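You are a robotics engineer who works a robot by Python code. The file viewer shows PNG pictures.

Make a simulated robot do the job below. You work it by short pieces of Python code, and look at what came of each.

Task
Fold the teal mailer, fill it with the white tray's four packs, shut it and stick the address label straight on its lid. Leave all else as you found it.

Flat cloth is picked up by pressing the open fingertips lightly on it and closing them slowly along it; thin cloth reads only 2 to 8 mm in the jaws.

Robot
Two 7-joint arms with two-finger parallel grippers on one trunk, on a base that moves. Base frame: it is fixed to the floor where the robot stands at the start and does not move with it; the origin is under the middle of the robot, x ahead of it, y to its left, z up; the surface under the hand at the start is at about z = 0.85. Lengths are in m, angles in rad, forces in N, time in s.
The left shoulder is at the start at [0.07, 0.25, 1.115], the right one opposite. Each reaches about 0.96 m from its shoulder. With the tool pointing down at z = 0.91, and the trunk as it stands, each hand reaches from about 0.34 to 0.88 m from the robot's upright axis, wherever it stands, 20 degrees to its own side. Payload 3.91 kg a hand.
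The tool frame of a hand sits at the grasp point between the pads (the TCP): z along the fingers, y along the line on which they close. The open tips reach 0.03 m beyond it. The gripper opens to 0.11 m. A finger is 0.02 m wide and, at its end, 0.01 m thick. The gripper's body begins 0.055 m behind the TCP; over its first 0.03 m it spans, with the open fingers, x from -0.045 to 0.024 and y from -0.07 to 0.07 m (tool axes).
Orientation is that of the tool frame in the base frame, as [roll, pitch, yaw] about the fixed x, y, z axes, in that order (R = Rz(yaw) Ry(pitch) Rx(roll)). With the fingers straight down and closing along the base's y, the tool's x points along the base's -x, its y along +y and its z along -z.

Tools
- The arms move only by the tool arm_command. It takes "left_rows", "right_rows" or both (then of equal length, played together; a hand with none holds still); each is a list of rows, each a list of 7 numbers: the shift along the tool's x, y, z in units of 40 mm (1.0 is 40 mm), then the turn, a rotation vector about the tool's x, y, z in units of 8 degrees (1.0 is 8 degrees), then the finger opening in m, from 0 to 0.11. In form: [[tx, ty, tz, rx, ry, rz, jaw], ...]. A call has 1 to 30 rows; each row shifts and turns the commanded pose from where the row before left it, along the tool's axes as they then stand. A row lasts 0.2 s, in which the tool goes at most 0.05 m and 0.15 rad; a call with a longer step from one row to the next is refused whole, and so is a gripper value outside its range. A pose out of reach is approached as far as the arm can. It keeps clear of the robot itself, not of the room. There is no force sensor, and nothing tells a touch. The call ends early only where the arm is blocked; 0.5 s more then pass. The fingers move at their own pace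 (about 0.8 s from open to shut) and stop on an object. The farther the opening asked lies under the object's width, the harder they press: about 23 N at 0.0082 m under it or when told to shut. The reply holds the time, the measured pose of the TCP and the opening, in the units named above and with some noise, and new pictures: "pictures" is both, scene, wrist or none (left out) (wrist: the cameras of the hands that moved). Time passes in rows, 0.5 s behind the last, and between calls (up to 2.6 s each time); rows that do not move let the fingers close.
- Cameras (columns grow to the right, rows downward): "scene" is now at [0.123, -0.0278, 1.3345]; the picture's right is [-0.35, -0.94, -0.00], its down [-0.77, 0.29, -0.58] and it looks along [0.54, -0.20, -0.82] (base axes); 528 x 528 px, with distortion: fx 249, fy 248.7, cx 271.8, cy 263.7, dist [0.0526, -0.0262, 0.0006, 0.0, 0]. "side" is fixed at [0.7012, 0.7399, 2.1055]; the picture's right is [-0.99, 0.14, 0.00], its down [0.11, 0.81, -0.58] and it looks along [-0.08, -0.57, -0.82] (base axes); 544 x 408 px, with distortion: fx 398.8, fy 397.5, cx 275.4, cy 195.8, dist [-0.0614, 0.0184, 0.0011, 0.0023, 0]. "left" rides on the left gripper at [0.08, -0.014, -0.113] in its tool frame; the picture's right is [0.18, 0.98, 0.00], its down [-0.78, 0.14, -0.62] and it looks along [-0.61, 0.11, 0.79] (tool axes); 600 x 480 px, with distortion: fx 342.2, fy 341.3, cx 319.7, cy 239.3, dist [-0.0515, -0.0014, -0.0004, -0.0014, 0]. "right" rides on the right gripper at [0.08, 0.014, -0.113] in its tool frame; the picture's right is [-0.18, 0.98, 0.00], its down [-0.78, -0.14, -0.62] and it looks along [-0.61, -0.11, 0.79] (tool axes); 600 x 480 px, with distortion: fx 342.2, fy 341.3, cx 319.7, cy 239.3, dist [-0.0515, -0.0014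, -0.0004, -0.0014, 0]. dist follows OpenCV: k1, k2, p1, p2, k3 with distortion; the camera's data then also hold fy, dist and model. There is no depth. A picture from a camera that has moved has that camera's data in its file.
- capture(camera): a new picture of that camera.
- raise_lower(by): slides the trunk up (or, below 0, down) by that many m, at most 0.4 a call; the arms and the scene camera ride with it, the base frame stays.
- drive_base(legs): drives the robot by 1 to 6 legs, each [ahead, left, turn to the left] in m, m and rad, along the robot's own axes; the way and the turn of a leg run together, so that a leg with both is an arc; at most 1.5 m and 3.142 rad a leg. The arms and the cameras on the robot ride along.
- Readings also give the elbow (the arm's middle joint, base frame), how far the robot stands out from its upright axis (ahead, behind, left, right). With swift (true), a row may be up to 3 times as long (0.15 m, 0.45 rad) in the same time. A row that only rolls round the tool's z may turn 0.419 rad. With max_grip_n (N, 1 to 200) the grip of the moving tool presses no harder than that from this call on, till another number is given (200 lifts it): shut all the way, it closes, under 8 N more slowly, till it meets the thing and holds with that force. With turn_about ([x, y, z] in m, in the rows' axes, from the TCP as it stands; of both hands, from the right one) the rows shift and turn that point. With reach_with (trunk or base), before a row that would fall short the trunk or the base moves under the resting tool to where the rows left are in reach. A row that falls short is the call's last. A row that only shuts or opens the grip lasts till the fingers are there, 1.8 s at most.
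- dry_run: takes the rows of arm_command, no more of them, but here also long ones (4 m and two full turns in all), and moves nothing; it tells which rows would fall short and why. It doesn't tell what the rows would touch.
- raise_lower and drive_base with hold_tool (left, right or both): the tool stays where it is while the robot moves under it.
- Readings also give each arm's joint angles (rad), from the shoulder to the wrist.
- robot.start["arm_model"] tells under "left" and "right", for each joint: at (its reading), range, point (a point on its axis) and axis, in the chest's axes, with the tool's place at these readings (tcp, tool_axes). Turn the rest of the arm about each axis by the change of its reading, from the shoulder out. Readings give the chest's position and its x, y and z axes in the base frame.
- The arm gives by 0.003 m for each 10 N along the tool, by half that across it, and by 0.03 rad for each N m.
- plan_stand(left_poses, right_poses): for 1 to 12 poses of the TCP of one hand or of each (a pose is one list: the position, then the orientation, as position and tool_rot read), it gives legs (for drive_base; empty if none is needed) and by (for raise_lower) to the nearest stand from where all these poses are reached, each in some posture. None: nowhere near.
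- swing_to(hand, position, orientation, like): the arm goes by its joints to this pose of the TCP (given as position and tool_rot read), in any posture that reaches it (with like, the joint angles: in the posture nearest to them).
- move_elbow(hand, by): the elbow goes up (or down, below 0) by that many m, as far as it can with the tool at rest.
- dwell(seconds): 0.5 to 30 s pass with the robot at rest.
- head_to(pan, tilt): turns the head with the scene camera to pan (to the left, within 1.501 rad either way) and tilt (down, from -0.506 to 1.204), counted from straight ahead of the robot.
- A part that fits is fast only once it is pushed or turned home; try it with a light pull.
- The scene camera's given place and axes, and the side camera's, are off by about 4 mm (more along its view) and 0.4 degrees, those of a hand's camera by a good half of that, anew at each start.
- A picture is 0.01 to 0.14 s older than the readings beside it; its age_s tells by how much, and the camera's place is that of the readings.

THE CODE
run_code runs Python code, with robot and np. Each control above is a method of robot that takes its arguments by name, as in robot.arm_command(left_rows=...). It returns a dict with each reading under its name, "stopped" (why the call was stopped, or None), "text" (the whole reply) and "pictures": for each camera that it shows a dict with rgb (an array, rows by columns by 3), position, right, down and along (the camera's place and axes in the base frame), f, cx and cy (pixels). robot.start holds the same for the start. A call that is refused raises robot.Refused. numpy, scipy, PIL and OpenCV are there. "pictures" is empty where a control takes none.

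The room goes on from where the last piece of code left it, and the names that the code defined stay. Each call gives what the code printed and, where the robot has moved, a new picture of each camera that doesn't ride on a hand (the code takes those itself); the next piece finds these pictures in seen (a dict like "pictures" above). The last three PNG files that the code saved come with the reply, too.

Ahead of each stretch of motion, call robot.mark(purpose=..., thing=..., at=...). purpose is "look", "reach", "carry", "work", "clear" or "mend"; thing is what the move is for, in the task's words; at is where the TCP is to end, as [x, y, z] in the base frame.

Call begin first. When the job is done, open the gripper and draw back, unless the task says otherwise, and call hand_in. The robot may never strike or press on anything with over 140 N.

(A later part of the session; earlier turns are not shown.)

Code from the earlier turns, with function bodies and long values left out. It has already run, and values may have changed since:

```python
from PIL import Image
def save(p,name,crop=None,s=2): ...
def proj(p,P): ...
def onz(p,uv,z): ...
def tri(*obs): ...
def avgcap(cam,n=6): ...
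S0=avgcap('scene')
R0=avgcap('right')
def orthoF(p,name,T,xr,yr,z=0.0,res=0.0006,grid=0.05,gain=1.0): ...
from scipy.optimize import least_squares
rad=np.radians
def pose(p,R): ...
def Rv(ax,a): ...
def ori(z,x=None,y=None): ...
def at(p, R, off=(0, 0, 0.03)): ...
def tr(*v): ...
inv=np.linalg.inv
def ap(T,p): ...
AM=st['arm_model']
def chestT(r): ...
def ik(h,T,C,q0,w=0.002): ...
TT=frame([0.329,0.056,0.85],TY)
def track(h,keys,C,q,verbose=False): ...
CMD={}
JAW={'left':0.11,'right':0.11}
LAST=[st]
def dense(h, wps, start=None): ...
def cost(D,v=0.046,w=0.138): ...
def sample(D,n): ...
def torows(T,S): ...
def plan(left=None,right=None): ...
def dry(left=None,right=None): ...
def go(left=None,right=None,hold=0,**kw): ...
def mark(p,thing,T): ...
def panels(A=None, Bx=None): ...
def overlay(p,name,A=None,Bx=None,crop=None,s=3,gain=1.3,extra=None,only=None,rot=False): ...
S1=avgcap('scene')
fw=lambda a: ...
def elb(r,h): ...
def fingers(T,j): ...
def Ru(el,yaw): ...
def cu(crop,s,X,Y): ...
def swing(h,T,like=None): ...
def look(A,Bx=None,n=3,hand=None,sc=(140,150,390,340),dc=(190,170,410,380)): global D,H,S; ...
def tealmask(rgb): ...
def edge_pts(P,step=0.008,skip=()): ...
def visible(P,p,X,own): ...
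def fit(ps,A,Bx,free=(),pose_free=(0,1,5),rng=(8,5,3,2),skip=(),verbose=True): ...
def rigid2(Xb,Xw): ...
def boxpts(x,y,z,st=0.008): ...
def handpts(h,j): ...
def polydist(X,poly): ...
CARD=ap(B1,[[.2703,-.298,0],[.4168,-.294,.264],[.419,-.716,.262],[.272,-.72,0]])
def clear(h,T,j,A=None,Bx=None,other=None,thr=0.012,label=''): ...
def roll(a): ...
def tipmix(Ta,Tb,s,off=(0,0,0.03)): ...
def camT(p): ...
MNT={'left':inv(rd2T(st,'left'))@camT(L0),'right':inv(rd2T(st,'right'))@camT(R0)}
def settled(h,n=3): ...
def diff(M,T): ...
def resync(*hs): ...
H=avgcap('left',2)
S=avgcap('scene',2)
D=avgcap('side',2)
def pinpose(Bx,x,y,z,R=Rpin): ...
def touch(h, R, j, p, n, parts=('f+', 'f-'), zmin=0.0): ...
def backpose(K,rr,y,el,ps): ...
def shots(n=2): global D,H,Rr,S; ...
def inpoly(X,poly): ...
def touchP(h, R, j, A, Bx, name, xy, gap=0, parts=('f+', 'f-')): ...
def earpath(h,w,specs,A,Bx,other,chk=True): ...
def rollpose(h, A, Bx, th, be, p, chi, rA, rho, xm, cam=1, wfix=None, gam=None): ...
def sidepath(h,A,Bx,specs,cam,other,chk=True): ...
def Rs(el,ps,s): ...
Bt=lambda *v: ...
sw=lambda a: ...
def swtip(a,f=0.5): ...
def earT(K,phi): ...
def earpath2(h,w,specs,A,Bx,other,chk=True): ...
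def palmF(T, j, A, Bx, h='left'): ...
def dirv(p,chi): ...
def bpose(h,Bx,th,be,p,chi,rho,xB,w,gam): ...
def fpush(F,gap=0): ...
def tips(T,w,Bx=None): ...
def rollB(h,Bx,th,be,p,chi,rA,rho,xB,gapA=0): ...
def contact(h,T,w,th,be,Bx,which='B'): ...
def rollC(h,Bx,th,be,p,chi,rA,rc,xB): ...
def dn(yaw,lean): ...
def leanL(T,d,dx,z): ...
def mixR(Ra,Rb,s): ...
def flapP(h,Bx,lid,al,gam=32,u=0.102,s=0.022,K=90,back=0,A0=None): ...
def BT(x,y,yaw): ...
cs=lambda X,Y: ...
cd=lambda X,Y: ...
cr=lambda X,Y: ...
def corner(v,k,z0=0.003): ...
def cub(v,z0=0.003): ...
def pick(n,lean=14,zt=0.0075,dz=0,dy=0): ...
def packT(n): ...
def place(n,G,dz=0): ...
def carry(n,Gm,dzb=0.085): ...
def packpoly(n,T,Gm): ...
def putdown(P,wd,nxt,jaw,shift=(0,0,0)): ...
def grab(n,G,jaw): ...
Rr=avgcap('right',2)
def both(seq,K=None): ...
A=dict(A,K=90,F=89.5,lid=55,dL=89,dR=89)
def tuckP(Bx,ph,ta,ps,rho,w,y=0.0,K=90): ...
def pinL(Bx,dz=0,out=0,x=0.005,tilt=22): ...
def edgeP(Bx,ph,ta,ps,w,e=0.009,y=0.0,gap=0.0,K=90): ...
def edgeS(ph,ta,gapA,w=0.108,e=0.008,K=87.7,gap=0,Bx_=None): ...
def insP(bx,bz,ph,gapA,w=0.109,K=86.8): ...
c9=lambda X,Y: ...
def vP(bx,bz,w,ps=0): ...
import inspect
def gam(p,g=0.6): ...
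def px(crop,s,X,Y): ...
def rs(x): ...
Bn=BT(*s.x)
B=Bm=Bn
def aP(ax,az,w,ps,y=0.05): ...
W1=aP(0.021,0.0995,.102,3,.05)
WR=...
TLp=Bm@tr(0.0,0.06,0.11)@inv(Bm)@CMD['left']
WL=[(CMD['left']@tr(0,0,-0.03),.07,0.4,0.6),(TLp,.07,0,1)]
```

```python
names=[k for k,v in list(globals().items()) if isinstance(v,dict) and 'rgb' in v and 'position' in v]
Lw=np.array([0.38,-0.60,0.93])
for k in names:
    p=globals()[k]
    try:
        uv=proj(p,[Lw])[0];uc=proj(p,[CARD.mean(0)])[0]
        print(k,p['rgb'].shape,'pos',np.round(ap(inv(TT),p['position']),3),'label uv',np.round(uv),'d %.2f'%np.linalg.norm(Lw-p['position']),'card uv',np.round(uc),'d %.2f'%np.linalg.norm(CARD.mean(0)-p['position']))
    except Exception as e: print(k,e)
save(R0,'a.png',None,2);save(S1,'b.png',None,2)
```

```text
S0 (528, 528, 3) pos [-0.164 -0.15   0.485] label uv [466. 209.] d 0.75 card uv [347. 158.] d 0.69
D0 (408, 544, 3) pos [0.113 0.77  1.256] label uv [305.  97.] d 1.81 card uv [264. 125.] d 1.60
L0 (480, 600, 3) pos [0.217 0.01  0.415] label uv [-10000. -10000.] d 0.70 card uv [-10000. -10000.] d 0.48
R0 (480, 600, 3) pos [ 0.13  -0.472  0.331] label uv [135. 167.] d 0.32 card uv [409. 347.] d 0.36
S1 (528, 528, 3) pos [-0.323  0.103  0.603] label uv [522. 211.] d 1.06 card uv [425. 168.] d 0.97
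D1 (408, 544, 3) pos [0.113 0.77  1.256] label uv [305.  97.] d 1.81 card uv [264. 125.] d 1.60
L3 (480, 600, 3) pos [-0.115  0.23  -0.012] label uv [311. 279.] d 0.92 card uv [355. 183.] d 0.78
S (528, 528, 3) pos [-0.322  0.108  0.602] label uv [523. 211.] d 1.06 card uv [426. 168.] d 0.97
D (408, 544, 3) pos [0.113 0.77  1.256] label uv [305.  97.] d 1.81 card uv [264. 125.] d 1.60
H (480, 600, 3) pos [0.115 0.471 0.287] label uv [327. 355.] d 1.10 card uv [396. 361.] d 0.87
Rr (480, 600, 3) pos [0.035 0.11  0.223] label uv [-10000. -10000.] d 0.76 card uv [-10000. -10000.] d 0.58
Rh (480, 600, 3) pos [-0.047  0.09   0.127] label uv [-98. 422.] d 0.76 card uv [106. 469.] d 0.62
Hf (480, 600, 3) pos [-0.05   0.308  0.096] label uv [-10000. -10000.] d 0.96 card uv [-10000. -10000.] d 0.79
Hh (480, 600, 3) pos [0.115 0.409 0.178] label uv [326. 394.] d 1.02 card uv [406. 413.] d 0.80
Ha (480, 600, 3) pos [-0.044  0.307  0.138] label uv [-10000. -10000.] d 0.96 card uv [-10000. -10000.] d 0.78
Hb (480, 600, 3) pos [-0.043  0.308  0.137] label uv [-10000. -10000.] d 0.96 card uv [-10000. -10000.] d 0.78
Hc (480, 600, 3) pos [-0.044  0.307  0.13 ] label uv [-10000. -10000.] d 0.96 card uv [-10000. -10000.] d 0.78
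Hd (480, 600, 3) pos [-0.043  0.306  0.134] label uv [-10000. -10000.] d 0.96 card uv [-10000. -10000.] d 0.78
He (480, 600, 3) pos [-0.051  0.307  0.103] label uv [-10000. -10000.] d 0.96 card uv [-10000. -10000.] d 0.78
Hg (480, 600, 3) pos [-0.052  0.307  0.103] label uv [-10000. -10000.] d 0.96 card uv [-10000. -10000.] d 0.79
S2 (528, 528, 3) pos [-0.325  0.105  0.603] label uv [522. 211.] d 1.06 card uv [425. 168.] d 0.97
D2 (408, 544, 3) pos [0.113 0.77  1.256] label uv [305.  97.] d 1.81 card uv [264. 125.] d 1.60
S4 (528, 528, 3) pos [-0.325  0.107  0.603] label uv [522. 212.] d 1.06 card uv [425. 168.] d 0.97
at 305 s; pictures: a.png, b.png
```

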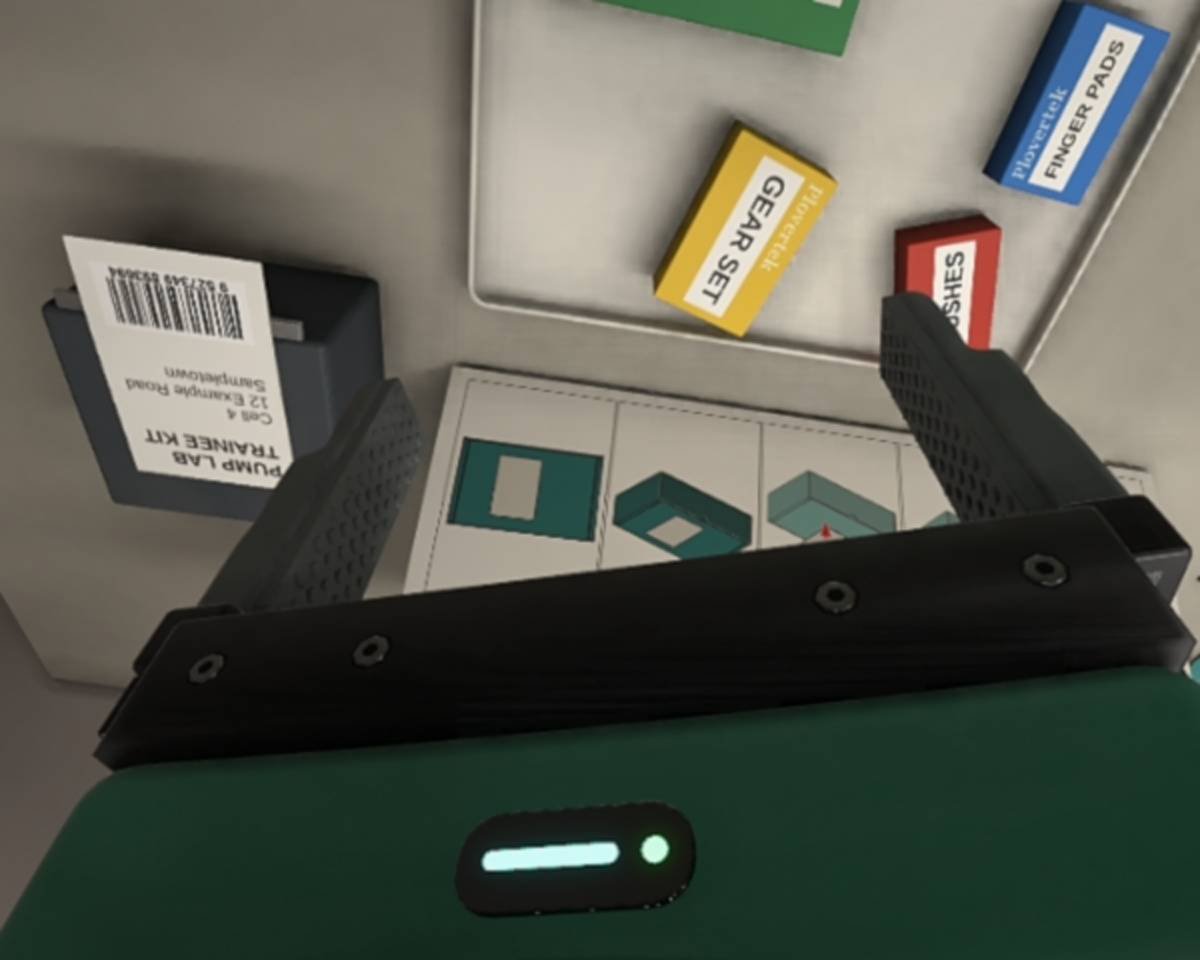

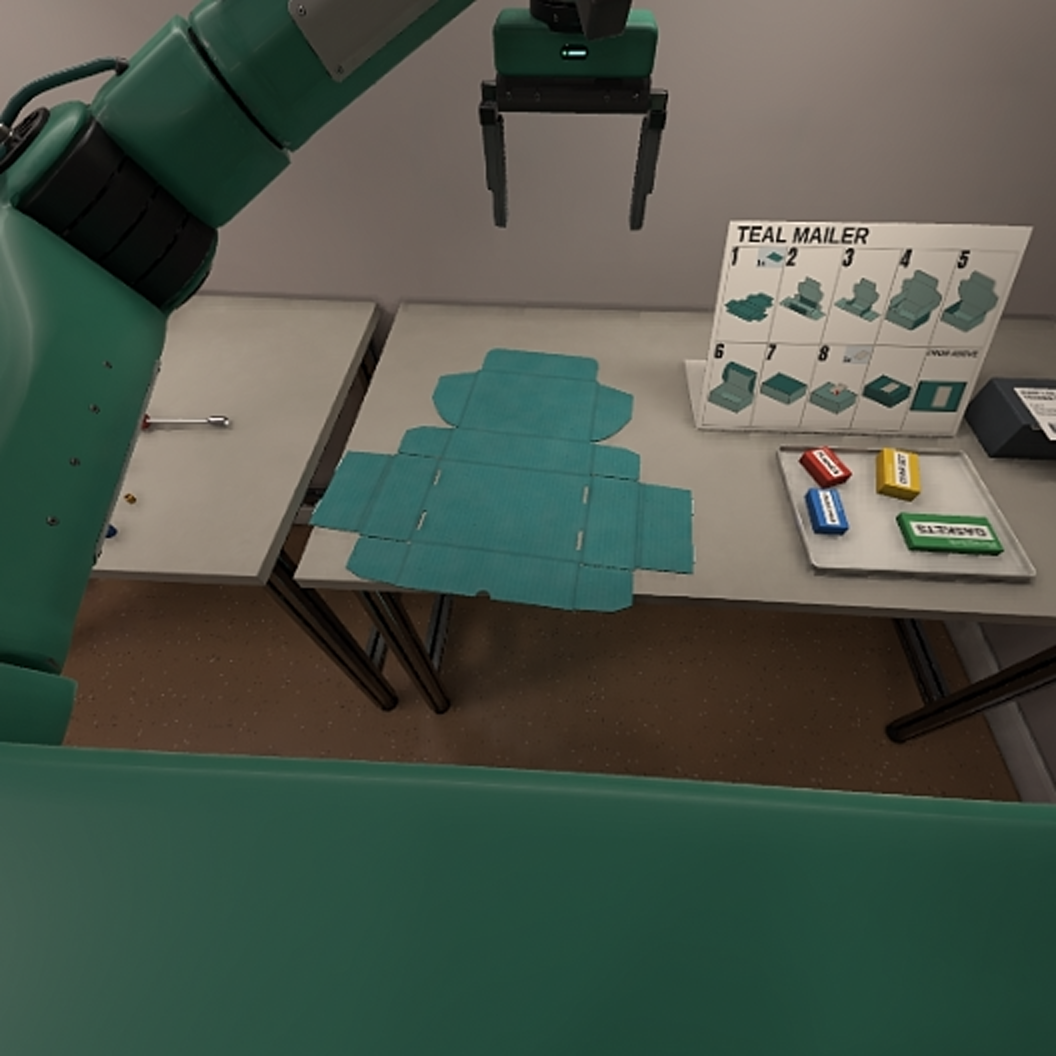

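```python
print(ap(inv(TT),CARD))
o=CARD[0];
ct=ap(inv(TT),CARD)
# card frame: x up the card, y left
bot=CARD[np.argsort(CARD[:,2])[:2]];top=CARD[np.argsort(CARD[:,2])[2:]]
yv=bot[0]-bot[1];yv/=np.linalg.norm(yv);yv*=np.sign(yv@TT[:3,1]);xv=top.mean(0)-bot.mean(0);xv-=yv*(xv@yv);xv/=np.linalg.norm(xv)
CF=pose(bot.mean(0),np.stack([xv,yv,np.cross(xv,yv)],1))
i1=orthoF(gam(R0,0.8),None,CF,(0,0.15),(-0.22,0.05),res=0.00025,grid=0)
i2=orthoF(gam(S0,0.8),None,CF,(0,0.15),(-0.22,0.05),res=0.00025,grid=0)
Image.fromarray(np.concatenate([i1,i2],0)).save('a.png')
save(gam(S0),'b.png',(420,170,528,270),9);save(gam(D),'c.png',(270,70,330,120),16)
```

```text
[[ 0.3263 -0.1255  0.    ]
 [ 0.4728 -0.1215  0.264 ]
 [ 0.475  -0.5435  0.262 ]
 [ 0.328  -0.5475  0.    ]]
at 305 s; pictures: a.png, b.png, c.png
```

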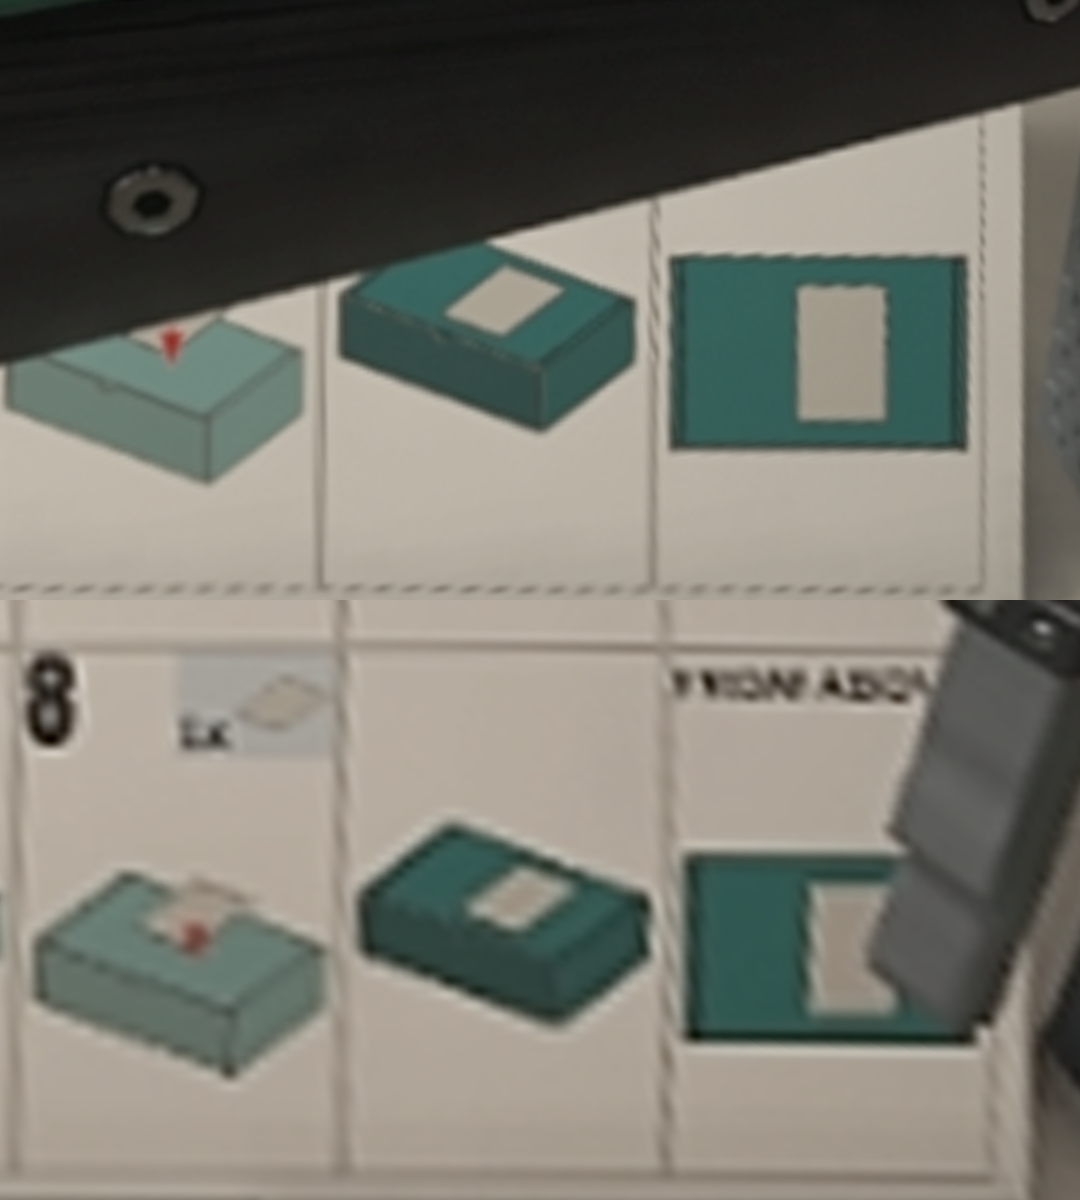

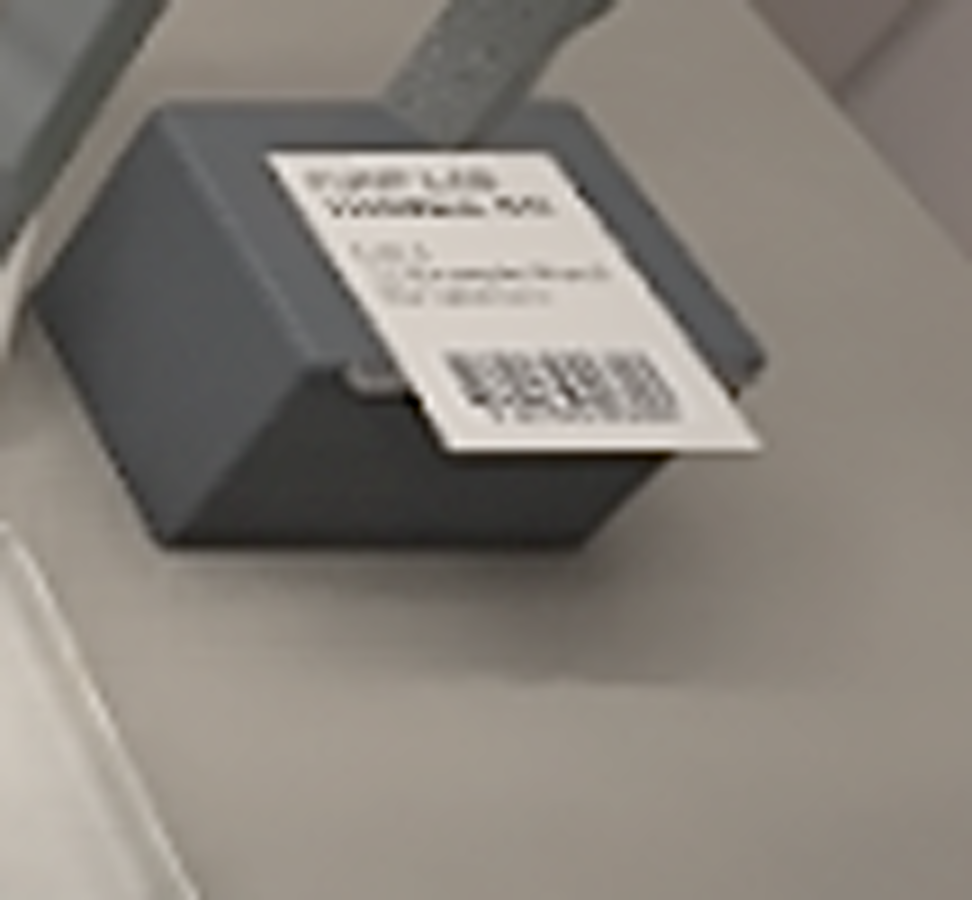

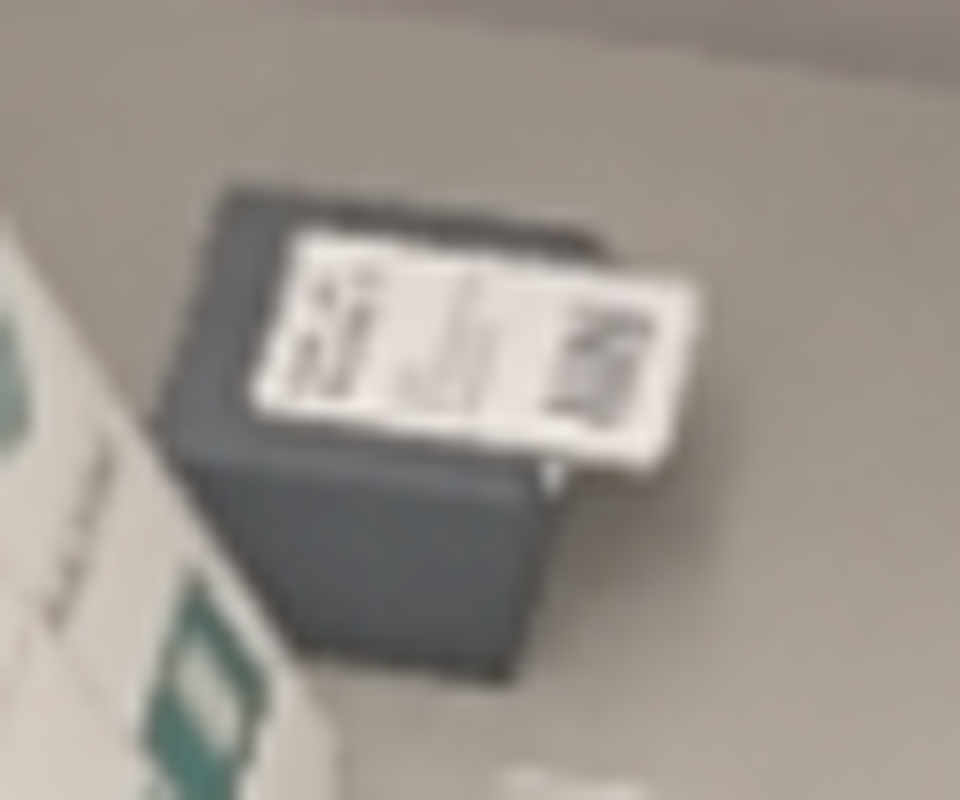

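```python
r0=lambda X,Y:(R0,px((0,0),2,X,Y));s0=lambda X,Y:(S0,px((420,170),9,X,Y));d0=lambda X,Y:(D,px((270,70),16,X,Y))
pts={'NL':[r0(262,262),s0(447,450),d0(660,470)],'NR':[r0(63,236),s0(763,449),d0(703,283)],'FR':[r0(137,471),s0(552,153),d0(298,230)],'FL':[s0(267,153),d0(250,405)],
'dNL':[r0(330,347),s0(312,367),d0(535,490)],'dNR':[r0(43,305),s0(768,362),d0(603,238)],'dFR':[r0(112,500),s0(575,103),d0(228,185)],'dbNL':[r0(377,280),s0(162,548),d0(515,683)]}
LP={}
for k,o in pts.items():
    X,e=tri(*o);LP[k]=X;print(k,np.round(ap(inv(TT),X),4),e, 'R0+D',np.round(ap(inv(TT),tri(o[0],o[-1])[0]),4))
print(np.linalg.norm(LP['NL']-LP['NR']),np.linalg.norm(LP['FR']-LP['NR']),np.linalg.norm(LP['FL']-LP['NL']))
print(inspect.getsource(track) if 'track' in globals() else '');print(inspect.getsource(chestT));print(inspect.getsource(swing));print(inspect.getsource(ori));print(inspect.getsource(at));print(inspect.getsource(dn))
print(robot.start['arm_model']['right'])
print(LAST[0]['text'])
```

```text
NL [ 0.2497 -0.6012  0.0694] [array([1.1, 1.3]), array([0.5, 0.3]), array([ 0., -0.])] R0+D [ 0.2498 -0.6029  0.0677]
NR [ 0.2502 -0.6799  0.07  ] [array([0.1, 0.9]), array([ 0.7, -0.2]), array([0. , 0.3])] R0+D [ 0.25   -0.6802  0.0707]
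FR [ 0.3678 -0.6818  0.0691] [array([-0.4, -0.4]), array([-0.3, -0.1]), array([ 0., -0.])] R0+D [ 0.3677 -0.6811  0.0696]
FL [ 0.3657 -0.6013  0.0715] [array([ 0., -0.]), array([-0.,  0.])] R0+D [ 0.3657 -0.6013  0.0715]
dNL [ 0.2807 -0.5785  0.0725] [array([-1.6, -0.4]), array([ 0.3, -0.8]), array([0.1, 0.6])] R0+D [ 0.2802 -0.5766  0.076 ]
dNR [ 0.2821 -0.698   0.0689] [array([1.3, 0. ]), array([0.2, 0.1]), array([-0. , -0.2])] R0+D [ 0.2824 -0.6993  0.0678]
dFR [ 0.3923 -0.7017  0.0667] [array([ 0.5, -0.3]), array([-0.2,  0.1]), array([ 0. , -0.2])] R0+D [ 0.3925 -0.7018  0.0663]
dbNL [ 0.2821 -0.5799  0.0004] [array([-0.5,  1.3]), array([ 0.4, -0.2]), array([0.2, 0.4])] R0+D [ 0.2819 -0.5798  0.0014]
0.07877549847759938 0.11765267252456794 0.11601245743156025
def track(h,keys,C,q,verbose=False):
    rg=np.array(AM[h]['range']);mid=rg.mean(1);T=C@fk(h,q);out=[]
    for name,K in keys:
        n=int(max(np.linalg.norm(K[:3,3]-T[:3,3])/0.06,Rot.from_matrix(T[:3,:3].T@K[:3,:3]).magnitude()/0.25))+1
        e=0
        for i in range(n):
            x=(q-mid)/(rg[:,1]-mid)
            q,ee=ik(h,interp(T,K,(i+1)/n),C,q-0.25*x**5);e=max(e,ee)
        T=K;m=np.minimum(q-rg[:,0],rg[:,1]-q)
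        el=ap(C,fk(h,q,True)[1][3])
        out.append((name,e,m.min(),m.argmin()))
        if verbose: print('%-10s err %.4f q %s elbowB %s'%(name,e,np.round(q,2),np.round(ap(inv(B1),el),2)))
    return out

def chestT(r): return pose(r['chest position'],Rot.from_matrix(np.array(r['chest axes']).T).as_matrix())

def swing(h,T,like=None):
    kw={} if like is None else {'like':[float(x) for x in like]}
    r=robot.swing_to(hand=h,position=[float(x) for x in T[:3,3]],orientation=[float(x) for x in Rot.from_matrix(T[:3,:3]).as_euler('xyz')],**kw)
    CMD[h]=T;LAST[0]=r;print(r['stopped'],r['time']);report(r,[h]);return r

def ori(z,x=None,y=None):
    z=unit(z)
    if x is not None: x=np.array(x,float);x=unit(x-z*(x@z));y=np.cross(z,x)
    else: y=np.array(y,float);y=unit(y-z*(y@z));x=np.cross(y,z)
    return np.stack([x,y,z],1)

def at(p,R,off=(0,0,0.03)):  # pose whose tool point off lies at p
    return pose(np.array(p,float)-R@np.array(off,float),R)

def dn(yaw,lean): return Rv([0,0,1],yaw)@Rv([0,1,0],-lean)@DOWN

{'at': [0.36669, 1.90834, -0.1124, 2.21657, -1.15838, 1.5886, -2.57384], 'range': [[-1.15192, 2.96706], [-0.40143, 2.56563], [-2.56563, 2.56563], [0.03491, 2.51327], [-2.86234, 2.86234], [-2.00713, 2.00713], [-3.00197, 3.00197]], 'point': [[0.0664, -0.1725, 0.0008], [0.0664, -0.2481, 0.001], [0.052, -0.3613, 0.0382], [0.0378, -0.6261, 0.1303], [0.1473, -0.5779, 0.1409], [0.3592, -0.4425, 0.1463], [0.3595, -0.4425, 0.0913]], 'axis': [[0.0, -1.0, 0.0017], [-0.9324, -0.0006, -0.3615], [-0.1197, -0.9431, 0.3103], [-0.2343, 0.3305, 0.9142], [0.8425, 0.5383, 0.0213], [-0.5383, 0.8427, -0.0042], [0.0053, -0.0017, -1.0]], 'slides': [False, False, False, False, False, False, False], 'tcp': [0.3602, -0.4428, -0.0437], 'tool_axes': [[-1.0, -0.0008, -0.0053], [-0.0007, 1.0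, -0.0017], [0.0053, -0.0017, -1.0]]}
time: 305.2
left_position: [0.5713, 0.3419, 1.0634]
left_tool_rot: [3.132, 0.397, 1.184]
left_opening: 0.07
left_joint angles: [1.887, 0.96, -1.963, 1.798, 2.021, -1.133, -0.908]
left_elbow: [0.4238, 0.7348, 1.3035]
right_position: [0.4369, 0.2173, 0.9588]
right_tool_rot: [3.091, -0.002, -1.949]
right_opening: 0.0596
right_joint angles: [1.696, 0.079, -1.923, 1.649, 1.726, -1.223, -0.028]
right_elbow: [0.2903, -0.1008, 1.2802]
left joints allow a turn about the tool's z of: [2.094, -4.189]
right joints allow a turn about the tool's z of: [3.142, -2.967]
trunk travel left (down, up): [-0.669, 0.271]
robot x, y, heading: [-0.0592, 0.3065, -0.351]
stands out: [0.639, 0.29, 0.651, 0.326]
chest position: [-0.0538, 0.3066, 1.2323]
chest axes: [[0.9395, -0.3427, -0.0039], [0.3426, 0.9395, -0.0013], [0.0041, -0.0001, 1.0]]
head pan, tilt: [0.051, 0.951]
at 305 s; pictures: none, as the robot has not moved
```

```python
LBL=TT@tr(0.250,-0.6405,0.070)   # middle of the label's near edge; x along the label
def labP(F,x,z,al,y=0.0,yaw=0.0):
    R=F[:3,:3]@Rv([0,0,1],yaw)@ori([np.cos(rad(al)),0,-np.sin(rad(al))],x=[0,-1,0]);return at(ap(F,[x,y,z]),R)
Tup=Bm@tr(0,-0.01,0.05)@inv(Bm)@CMD['right']
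Tmid=labP(TT,0.13,0.16,50,-0.2)
Tpre=labP(LBL,-0.045,0.02,18)
Tg=labP(LBL,0.018,0.001,7)
Tl=labP(LBL,0.0,0.06,10)
Tc=labP(TT,0.13,0.15,10,-0.25)
LID=Bm@tr(-0.058,-0.019,0.078)
Tp0=labP(LID,0.018,0.05,9);Tp=labP(LID,0.018,0.0153,9)
WR=[(Tup,.05,.4,1),(Tmid,.04,.45,1),(Tpre,.03,0,1)]
dry(right=WR)
r=LAST[0];C=chestT(r);q=np.array(r['right_joint angles'])
track('right',[('up',Tup),('mid',Tmid),('pre',Tpre),('g',Tg),('l',Tl),('c',Tc),('p0',Tp0),('p',Tp)],C,q,True)
rr=robot.dry_run(right_rows=torows(CMD['right'],[(T,0.03) for T in (Tup,Tmid,Tpre,Tg,Tl,Tc,Tp0,Tp)]));print(rr['text'])
for n,T in(('pre',Tpre),('g',Tg),('p',Tp)):
    clear('right',T,.03,None,None,None,0.05,n)
def camAt(h,T,p0):
    Cm=T@MNT[h];q=dict(p0);q.update(position=Cm[:3,3],right=Cm[:3,0],down=Cm[:3,1],along=Cm[:3,2]);return q
LC=np.array([[0,.0385,0],[0,-.0385,0],[.116,-.0385,0],[.116,.0385,0]])
for T in (Tpre,labP(LBL,-0.04,0.04,30),Tg): print(np.round(proj(camAt('right',T,Rr),ap(LBL,LC))).tolist(),np.round(ap(inv(LBL),(T@MNT['right'])[:3,3]),3))
```

```text
dry n=21: every row is in reach
up         err 0.0000 q [ 1.75  0.13 -1.85  1.69  1.77 -1.3  -0.04] elbowB [-0.04 -0.35  0.45]
mid        err 0.0000 q [ 1.77  1.17 -1.97  2.23  0.81 -1.08 -0.26] elbowB [-0.26 -0.68  0.41]
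pre        err 0.0007 q [ 1.51  1.39 -2.18  1.19 -2.07 -0.4   2.21] elbowB [-0.35 -0.71  0.37]
g          err 0.0000 q [ 1.22  1.17 -2.    0.87 -1.85 -0.65  2.12] elbowB [-0.27 -0.68  0.32]
l          err 0.0000 q [ 1.37  1.33 -1.96  1.09 -2.03 -0.46  2.18] elbowB [-0.32 -0.7   0.35]
c          err 0.0001 q [ 1.2   1.34 -1.81  2.26 -0.52 -1.    0.36] elbowB [-0.33 -0.7   0.34]
p0         err 0.0000 q [ 0.91  0.25 -1.63  2.04 -0.53 -1.81 -0.05] elbowB [-0.12 -0.4   0.14]
p          err 0.0000 q [ 0.85  0.26 -1.64  1.98 -0.59 -1.75 -0.02] elbowB [-0.14 -0.4   0.12]
every row is in reach
pre 
g f+/table 45, body/table 20, wrist/table 42
p body/table 46
[[339.0, 201.0], [317.0, 78.0], [274.0, 54.0], [295.0, 144.0]] [-0.185 -0.08   0.051]
[[353.0, 194.0], [335.0, 72.0], [258.0, 58.0], [282.0, 148.0]] [-0.171 -0.08   0.099]
[[341.0, 271.0], [311.0, 121.0], [293.0, 65.0], [316.0, 171.0]] [-0.126 -0.08   0.005]
at 305 s; pictures: scene, side
```

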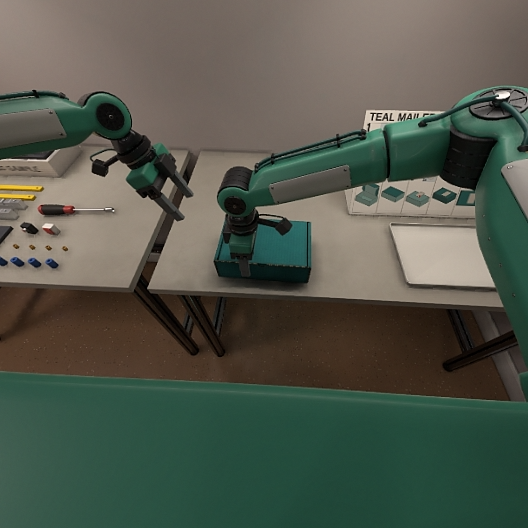

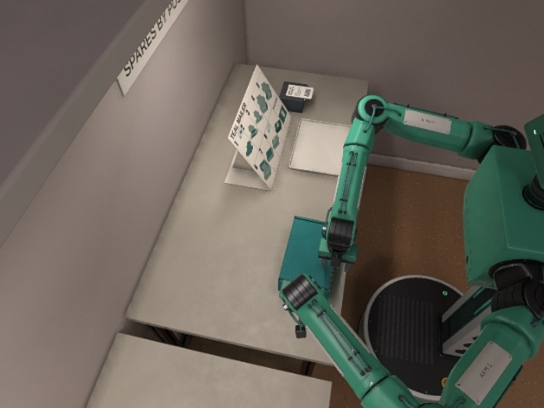

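```python
def qpath(h,wps,C,q):
    Sx=plan(**{h:wps})[h];rg=np.array(AM[h]['range']);mid=rg.mean(1);out=[]
    for T,j in Sx:
        x=(q-mid)/(rg[:,1]-mid);q,e=ik(h,T,C,q-0.25*x**5);out.append(np.r_[q,e])
    return np.array(out)
Tpre=labP(LBL,-0.04,0.02,11)
for nm,mids in(('a',[labP(TT,0.14,0.16,22,-0.12)]),('b',[labP(TT,0.14,0.16,35,-0.05),labP(TT,0.18,0.13,8,-0.35)])):
    WR=[(Tup,.05,.4,1)]+[(m,.04,.45,1) for m in mids]+[(Tpre,.03,0,1)]
    Q=qpath('right',WR,C,q);print(nm);print(np.round(Q[::2],2));dry(right=WR)
    for T,j in plan(right=WR)['right'][1::2]: clear('right',T,j,dict(A,lid=90,tuck=90),Bm,(CMD['left'],.07),0.025)
```

```text
a
[[ 1.71  0.11 -1.88  1.67  1.74 -1.26 -0.04  0.  ]
 [ 1.79  0.26 -1.9   1.89  1.5  -1.25  0.09  0.  ]
 [ 1.81  0.41 -1.96  2.09  1.16 -1.27  0.22  0.  ]
 [ 1.78  0.59 -2.03  2.23  0.76 -1.32  0.3   0.  ]
 [ 1.71  0.85 -2.09  2.31  0.33 -1.3   0.27  0.  ]
 [ 1.6   1.12 -2.08  2.29  0.01 -1.12  0.22  0.  ]
 [ 1.49  1.32 -2.01  2.18 -0.21 -0.87  0.25  0.  ]
 [ 1.39  1.44 -1.93  2.02 -0.42 -0.63  0.4   0.  ]
 [ 1.29  1.49 -1.84  1.82 -0.75 -0.44  0.72  0.  ]
 [ 1.2   1.48 -1.79  1.56 -1.33 -0.36  1.34  0.  ]
 [ 1.2   1.41 -1.84  1.24 -1.88 -0.46  1.96  0.  ]]
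dry n=22: every row is in reach
 
 
 
 
 
 
 
 
 
 
 
b
[[ 1.71  0.11 -1.88  1.67  1.74 -1.26 -0.04  0.  ]
 [ 1.79  0.25 -1.9   1.87  1.51 -1.26  0.08  0.  ]
 [ 1.82  0.4  -1.95  2.06  1.17 -1.27  0.2   0.  ]
 [ 1.79  0.57 -2.02  2.2   0.78 -1.31  0.28  0.  ]
 [ 1.71  0.83 -2.08  2.28  0.34 -1.28  0.26  0.  ]
 [ 1.59  1.09 -2.07  2.26 -0.02 -1.12  0.24  0.  ]
 [ 1.45  1.29 -2.01  2.15 -0.33 -0.9   0.33  0.  ]
 [ 1.33  1.41 -1.92  1.99 -0.63 -0.7   0.57  0.  ]
 [ 1.24  1.46 -1.85  1.79 -0.96 -0.55  0.92  0.  ]
 [ 1.18  1.46 -1.8   1.55 -1.37 -0.45  1.38  0.  ]
 [ 1.2   1.4  -1.84  1.24 -1.86 -0.48  1.95  0.  ]]
dry n=22: every row is in reach
at 305 s; pictures: scene, side
```

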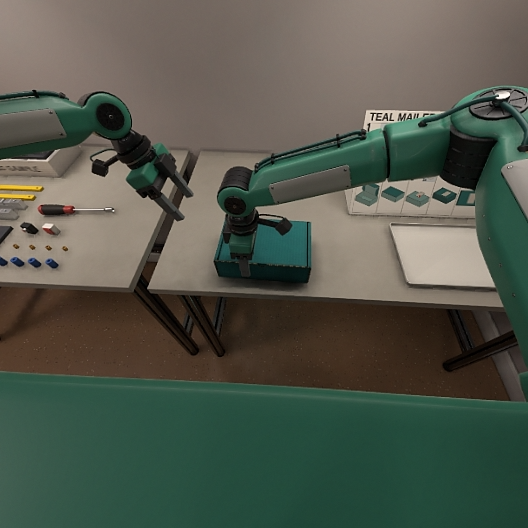

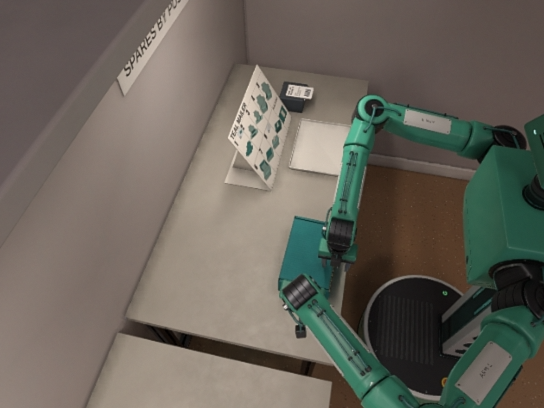

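```python
mark('reach','address label',Tpre)
r=go(right=WR)
ps=shots(4)
TR=settled('right')[0]
overlay(gam(Rr,.8),'a.png',None,None,None,2,1.0,extra=[ap(LBL,LC)]+fingers(TR,.03))
save(gam(S),'b.png',(205,205,325,295),9);save(gam(H,.8),'c.png',(180,30,480,290),3.5)
```

```text
rows 22 t 311.0
right tipB [ 0.0961 -0.7925  0.0895] errB mm [-3.2 -1.6 -0.3] rot [ 0.1  0.4 -0.2] open 0.0296 q [ 1.44  1.37 -2.17  1.17 -1.84 -0.55  2.02]
at 311 s; pictures: scene, side, a.png, b.png, c.png
```

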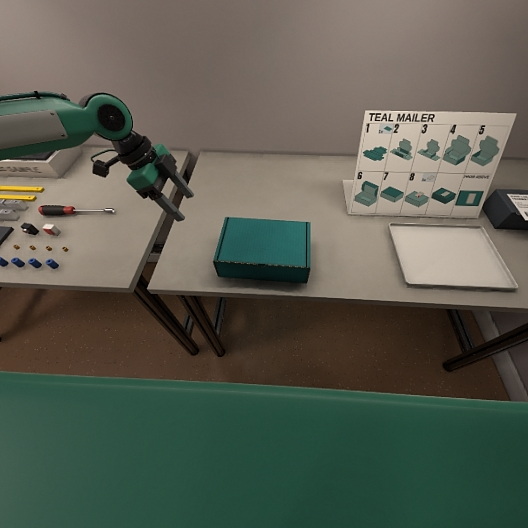

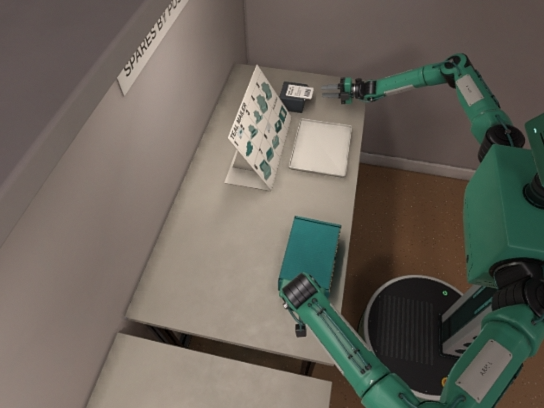

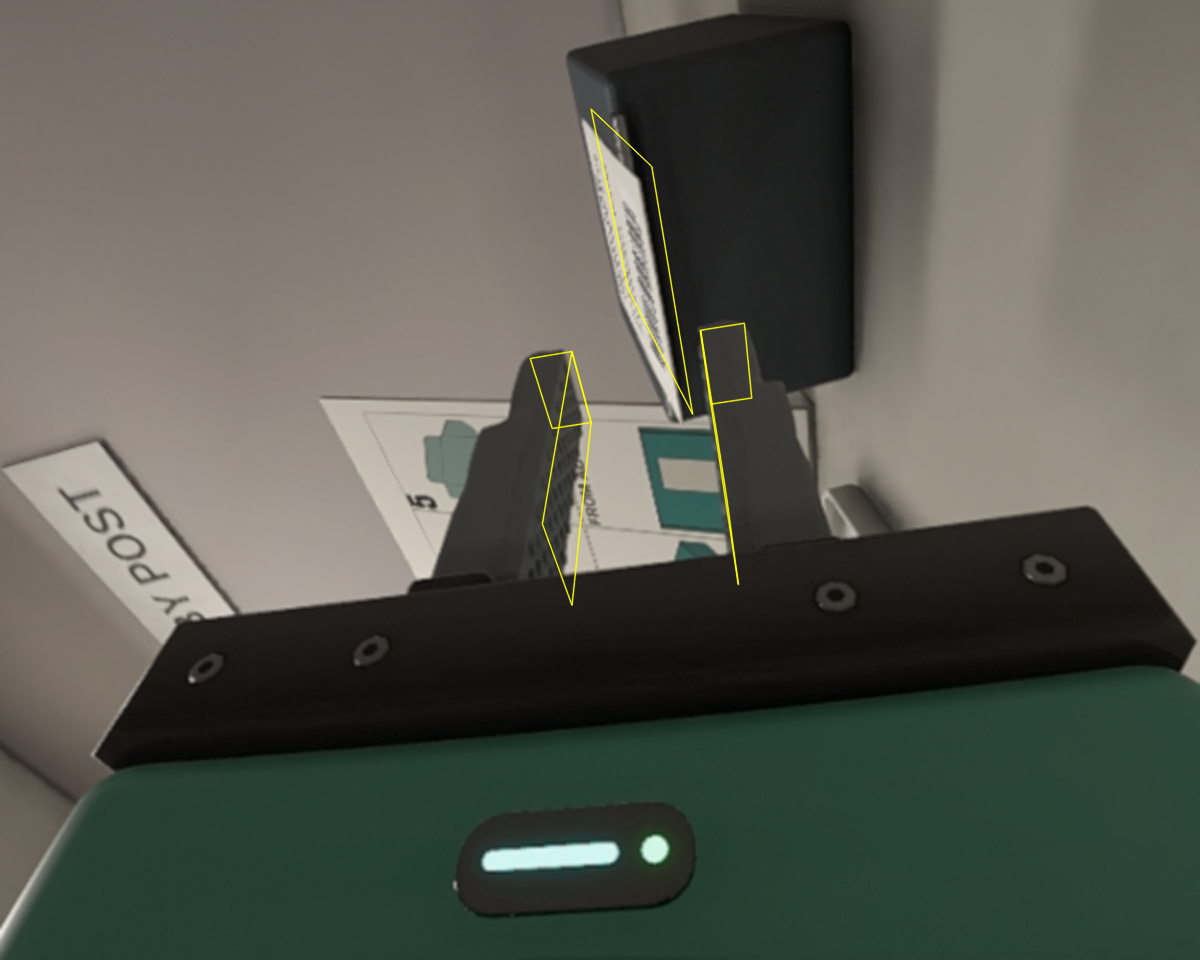

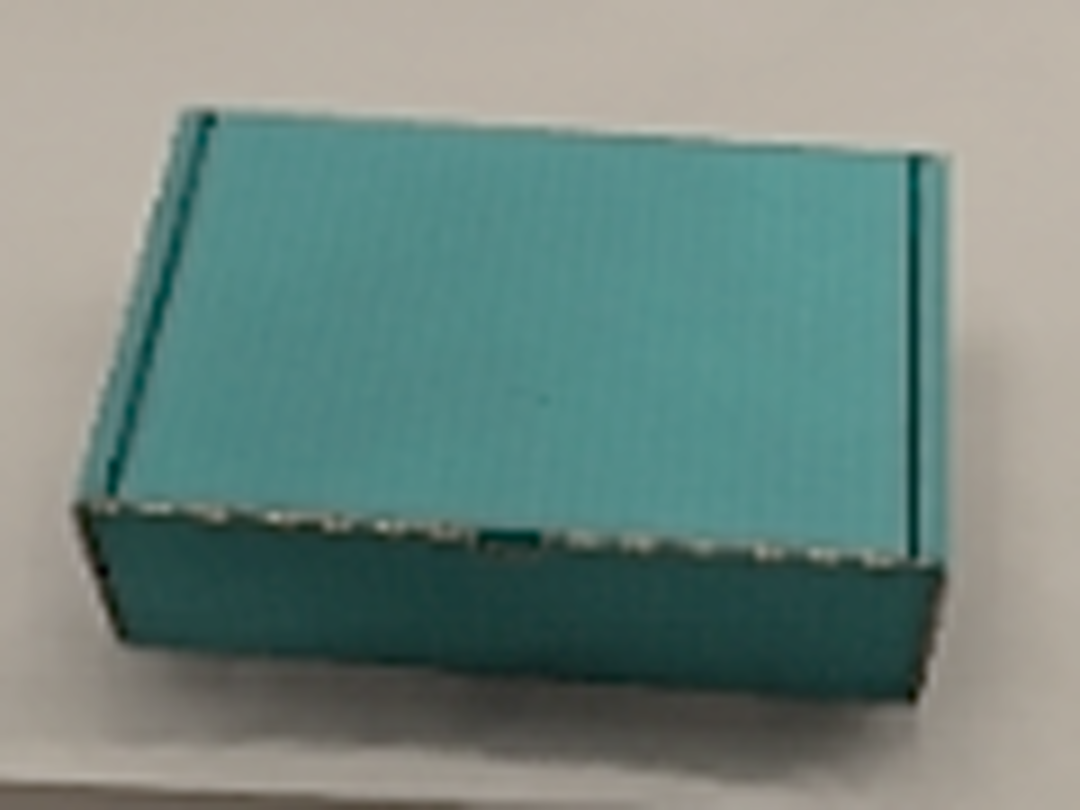

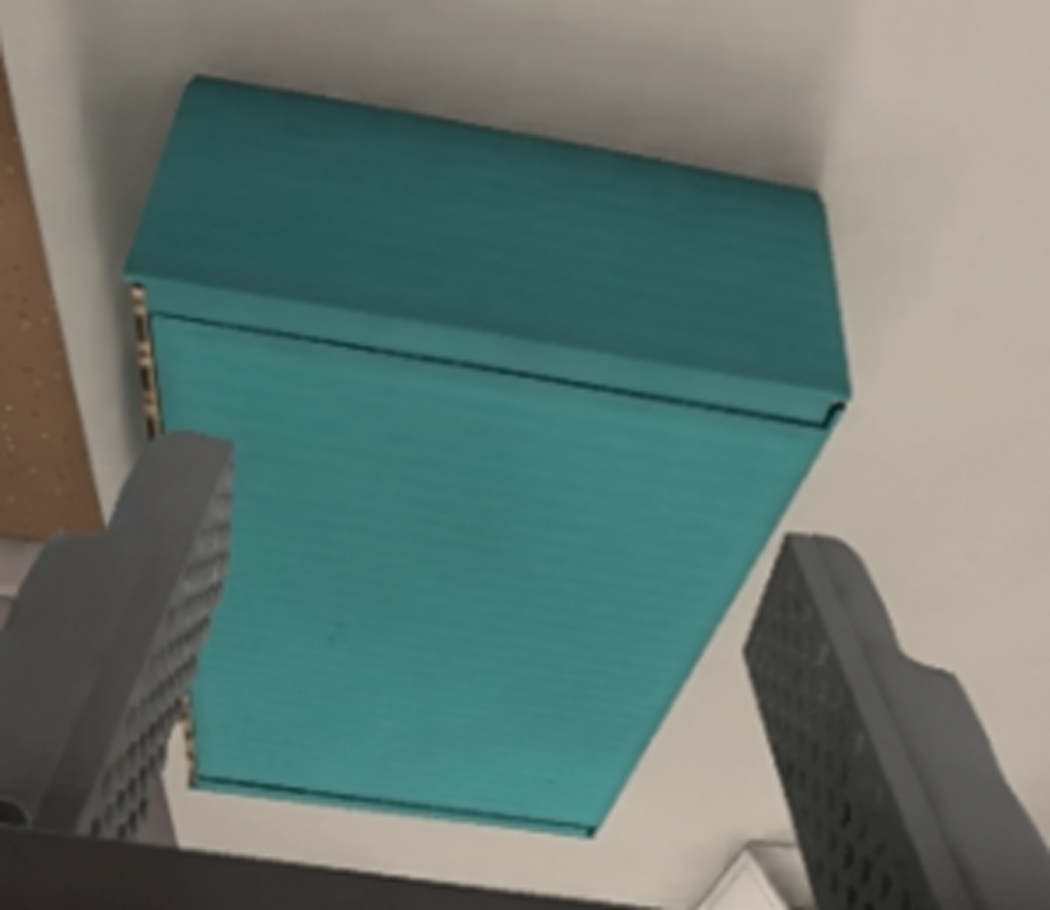

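```python
Rp=Rr
save(gam(Rr,.6),'a.png',(265,40,385,220),6)
save(gam(Rr,.45),'b.png',(270,0,440,220),5)
```

```text
at 311 s; pictures: a.png, b.png
```

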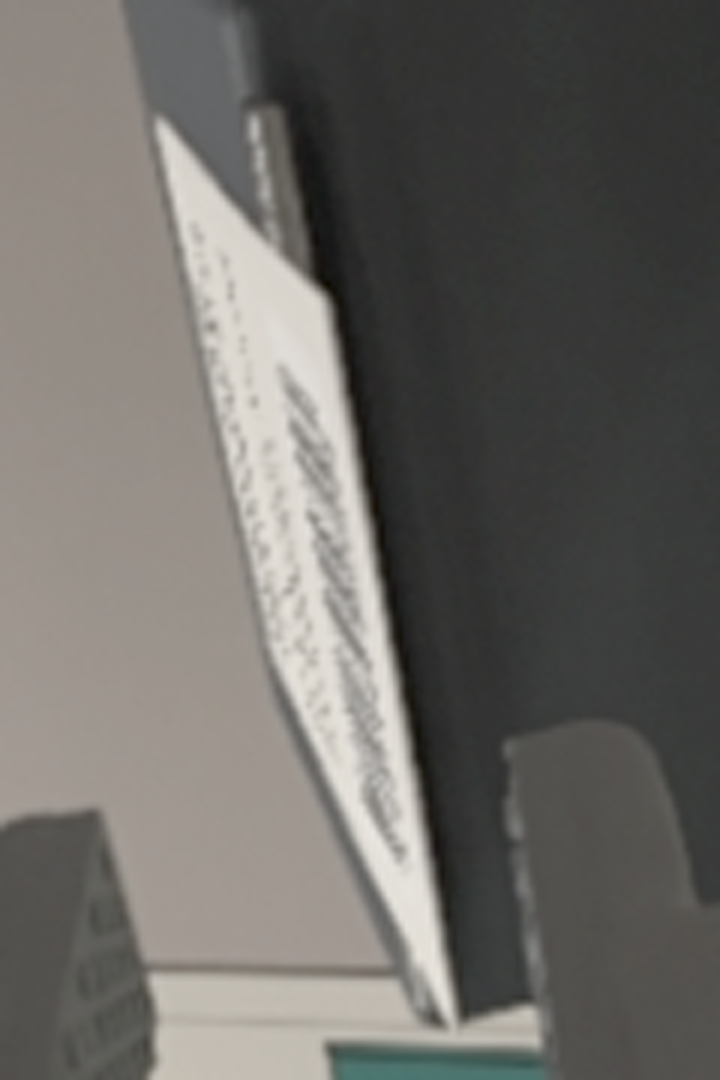

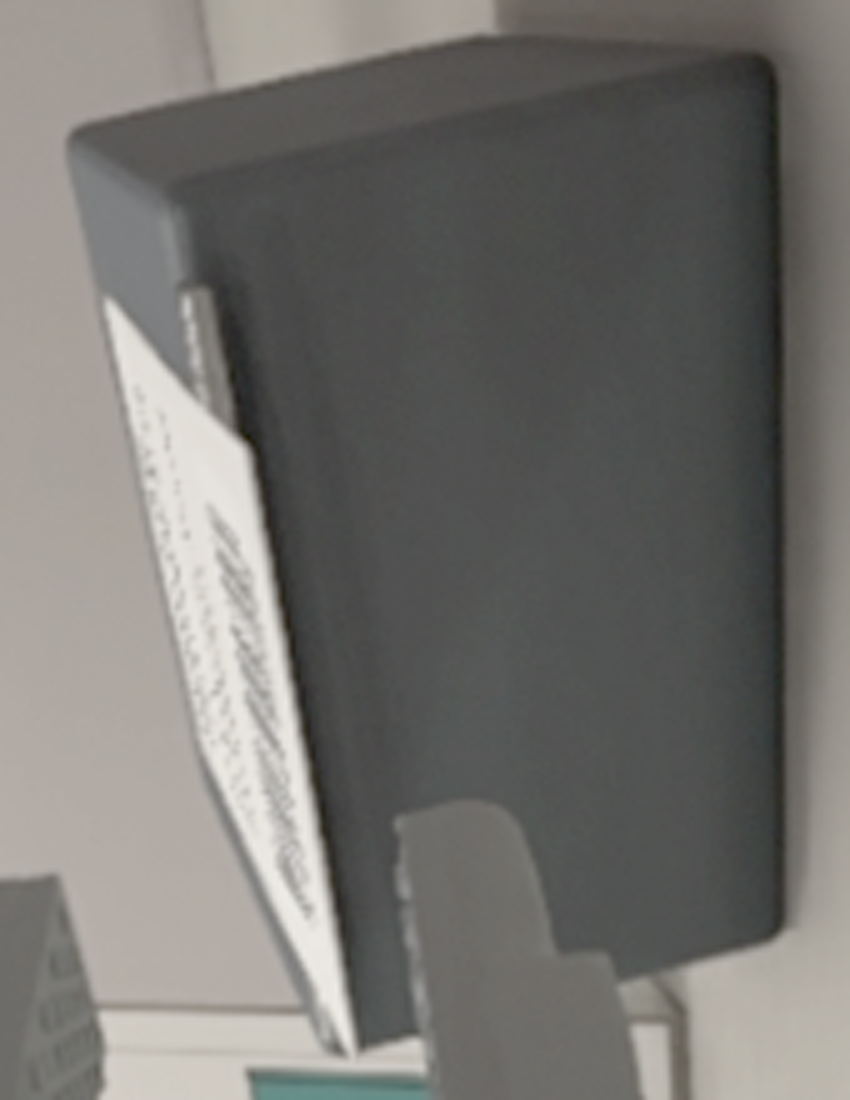

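```python
rp=lambda X,Y:(Rp,px((265,40),6,X,Y))
new={'NL':rp(459,1035),'NR':rp(332,295),'FR':rp(155,113),'FL':rp(270,655)}
for k in new:
    X,e=tri(new[k],pts[k][0]);print(k,np.round(ap(inv(LBL),X),4),e, np.round(ap(inv(LBL),tri(new[k],*pts[k])[0]),4))
def rs(x):
    F=LBL@pose(x[:3],Rv([0,0,1],x[3]));P=LC.copy();P[:,1]*=x[5];P[:2,2]=-x[4];P[2:,0]=x[6]
    return np.r_[np.concatenate([proj(Rp,ap(F,P[i]))-new[k][1] for i,k in enumerate(['NL','NR','FR','FL'])]),(x[5]-1)*50,(x[6]-.116)*500,x[0]*100]
s=least_squares(rs,[0,0,0,0,0,1,.116],x_scale=[.001,.001,.001,1,.001,.01,.001]);print(np.round(s.x,4),np.round(s.fun,1))
print(np.round(ap(inv(LBL),ap(TR,[0,0,.03])),4), np.round(ap(inv(LBL),ap(CMD['right'],[0,0,.03])),4))
# table height seen at the dispenser's foot
for X,Y in((775,62),(782,935)):
    print(np.round(ap(inv(LBL),onz(Rp,px((270,0),5,X,Y),0.85)),4))
```

```text
NL [-0.0028  0.0404  0.0038] [array([0.6, 0.6]), array([-0.5,  0.4])] [-0.0013  0.0413  0.0023]
NR [-0.0021 -0.0366  0.0036] [array([0.2, 0.2]), array([-0.1,  0.1])] [-0.001  -0.0367  0.0028]
FR [ 0.1132 -0.0366  0.0046] [array([0. , 0.1]), array([-0.,  0.])] [ 0.115  -0.0371  0.0032]
FL [0.1135 0.041  0.004 ] [array([0.9, 0.3]), array([ 0.3, -0.3])] [0.1146 0.0411 0.0037]
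[-0.0017  0.002   0.0046  0.0636  0.0009  1.0023  0.1159] [ 0.3 -0.1 -0.2  0.1 -0.1  0.   0.1 -0.1  0.1 -0.  -0.2]
[-0.042  -0.002   0.0177] [-0.04  0.    0.02]
[ 0.0317 -0.0572 -0.07  ]
[ 0.0315  0.0599 -0.07  ]
at 311 s; pictures: none, as the robot has not moved
```

```python
LBL=LBL@tr(-0.002,0.002,0.0037)
resync('right')
Tg=labP(LBL,0.019,0.0003,7)
mark('reach','address label',Tg)
r=go(right=[(labP(LBL,-0.01,0.005,8),.026,.4,.5),(Tg,.02,0,.35)])
Rr=avgcap('right',3);TR=settled('right')[0]
print(np.round(ap(inv(LBL),ap(TR,[0,0,.03])),4))
overlay(gam(Rr,.6),'a.png',None,None,(200,20,480,320),4,1.0,extra=[ap(LBL,LC)]+fingers(TR,.02))
```

```text
rows 5 t 312.8
right tipB [ 0.1597 -0.7866  0.0748] errB mm [3.4 0.7 0.8] rot [-0.2  0.1  0.1] open 0.0195 q [ 1.31  1.17 -2.13  0.92 -1.76 -0.66  2.07]
[ 0.0223  0.0019 -0.    ]
at 313 s; pictures: scene, side, a.png
```

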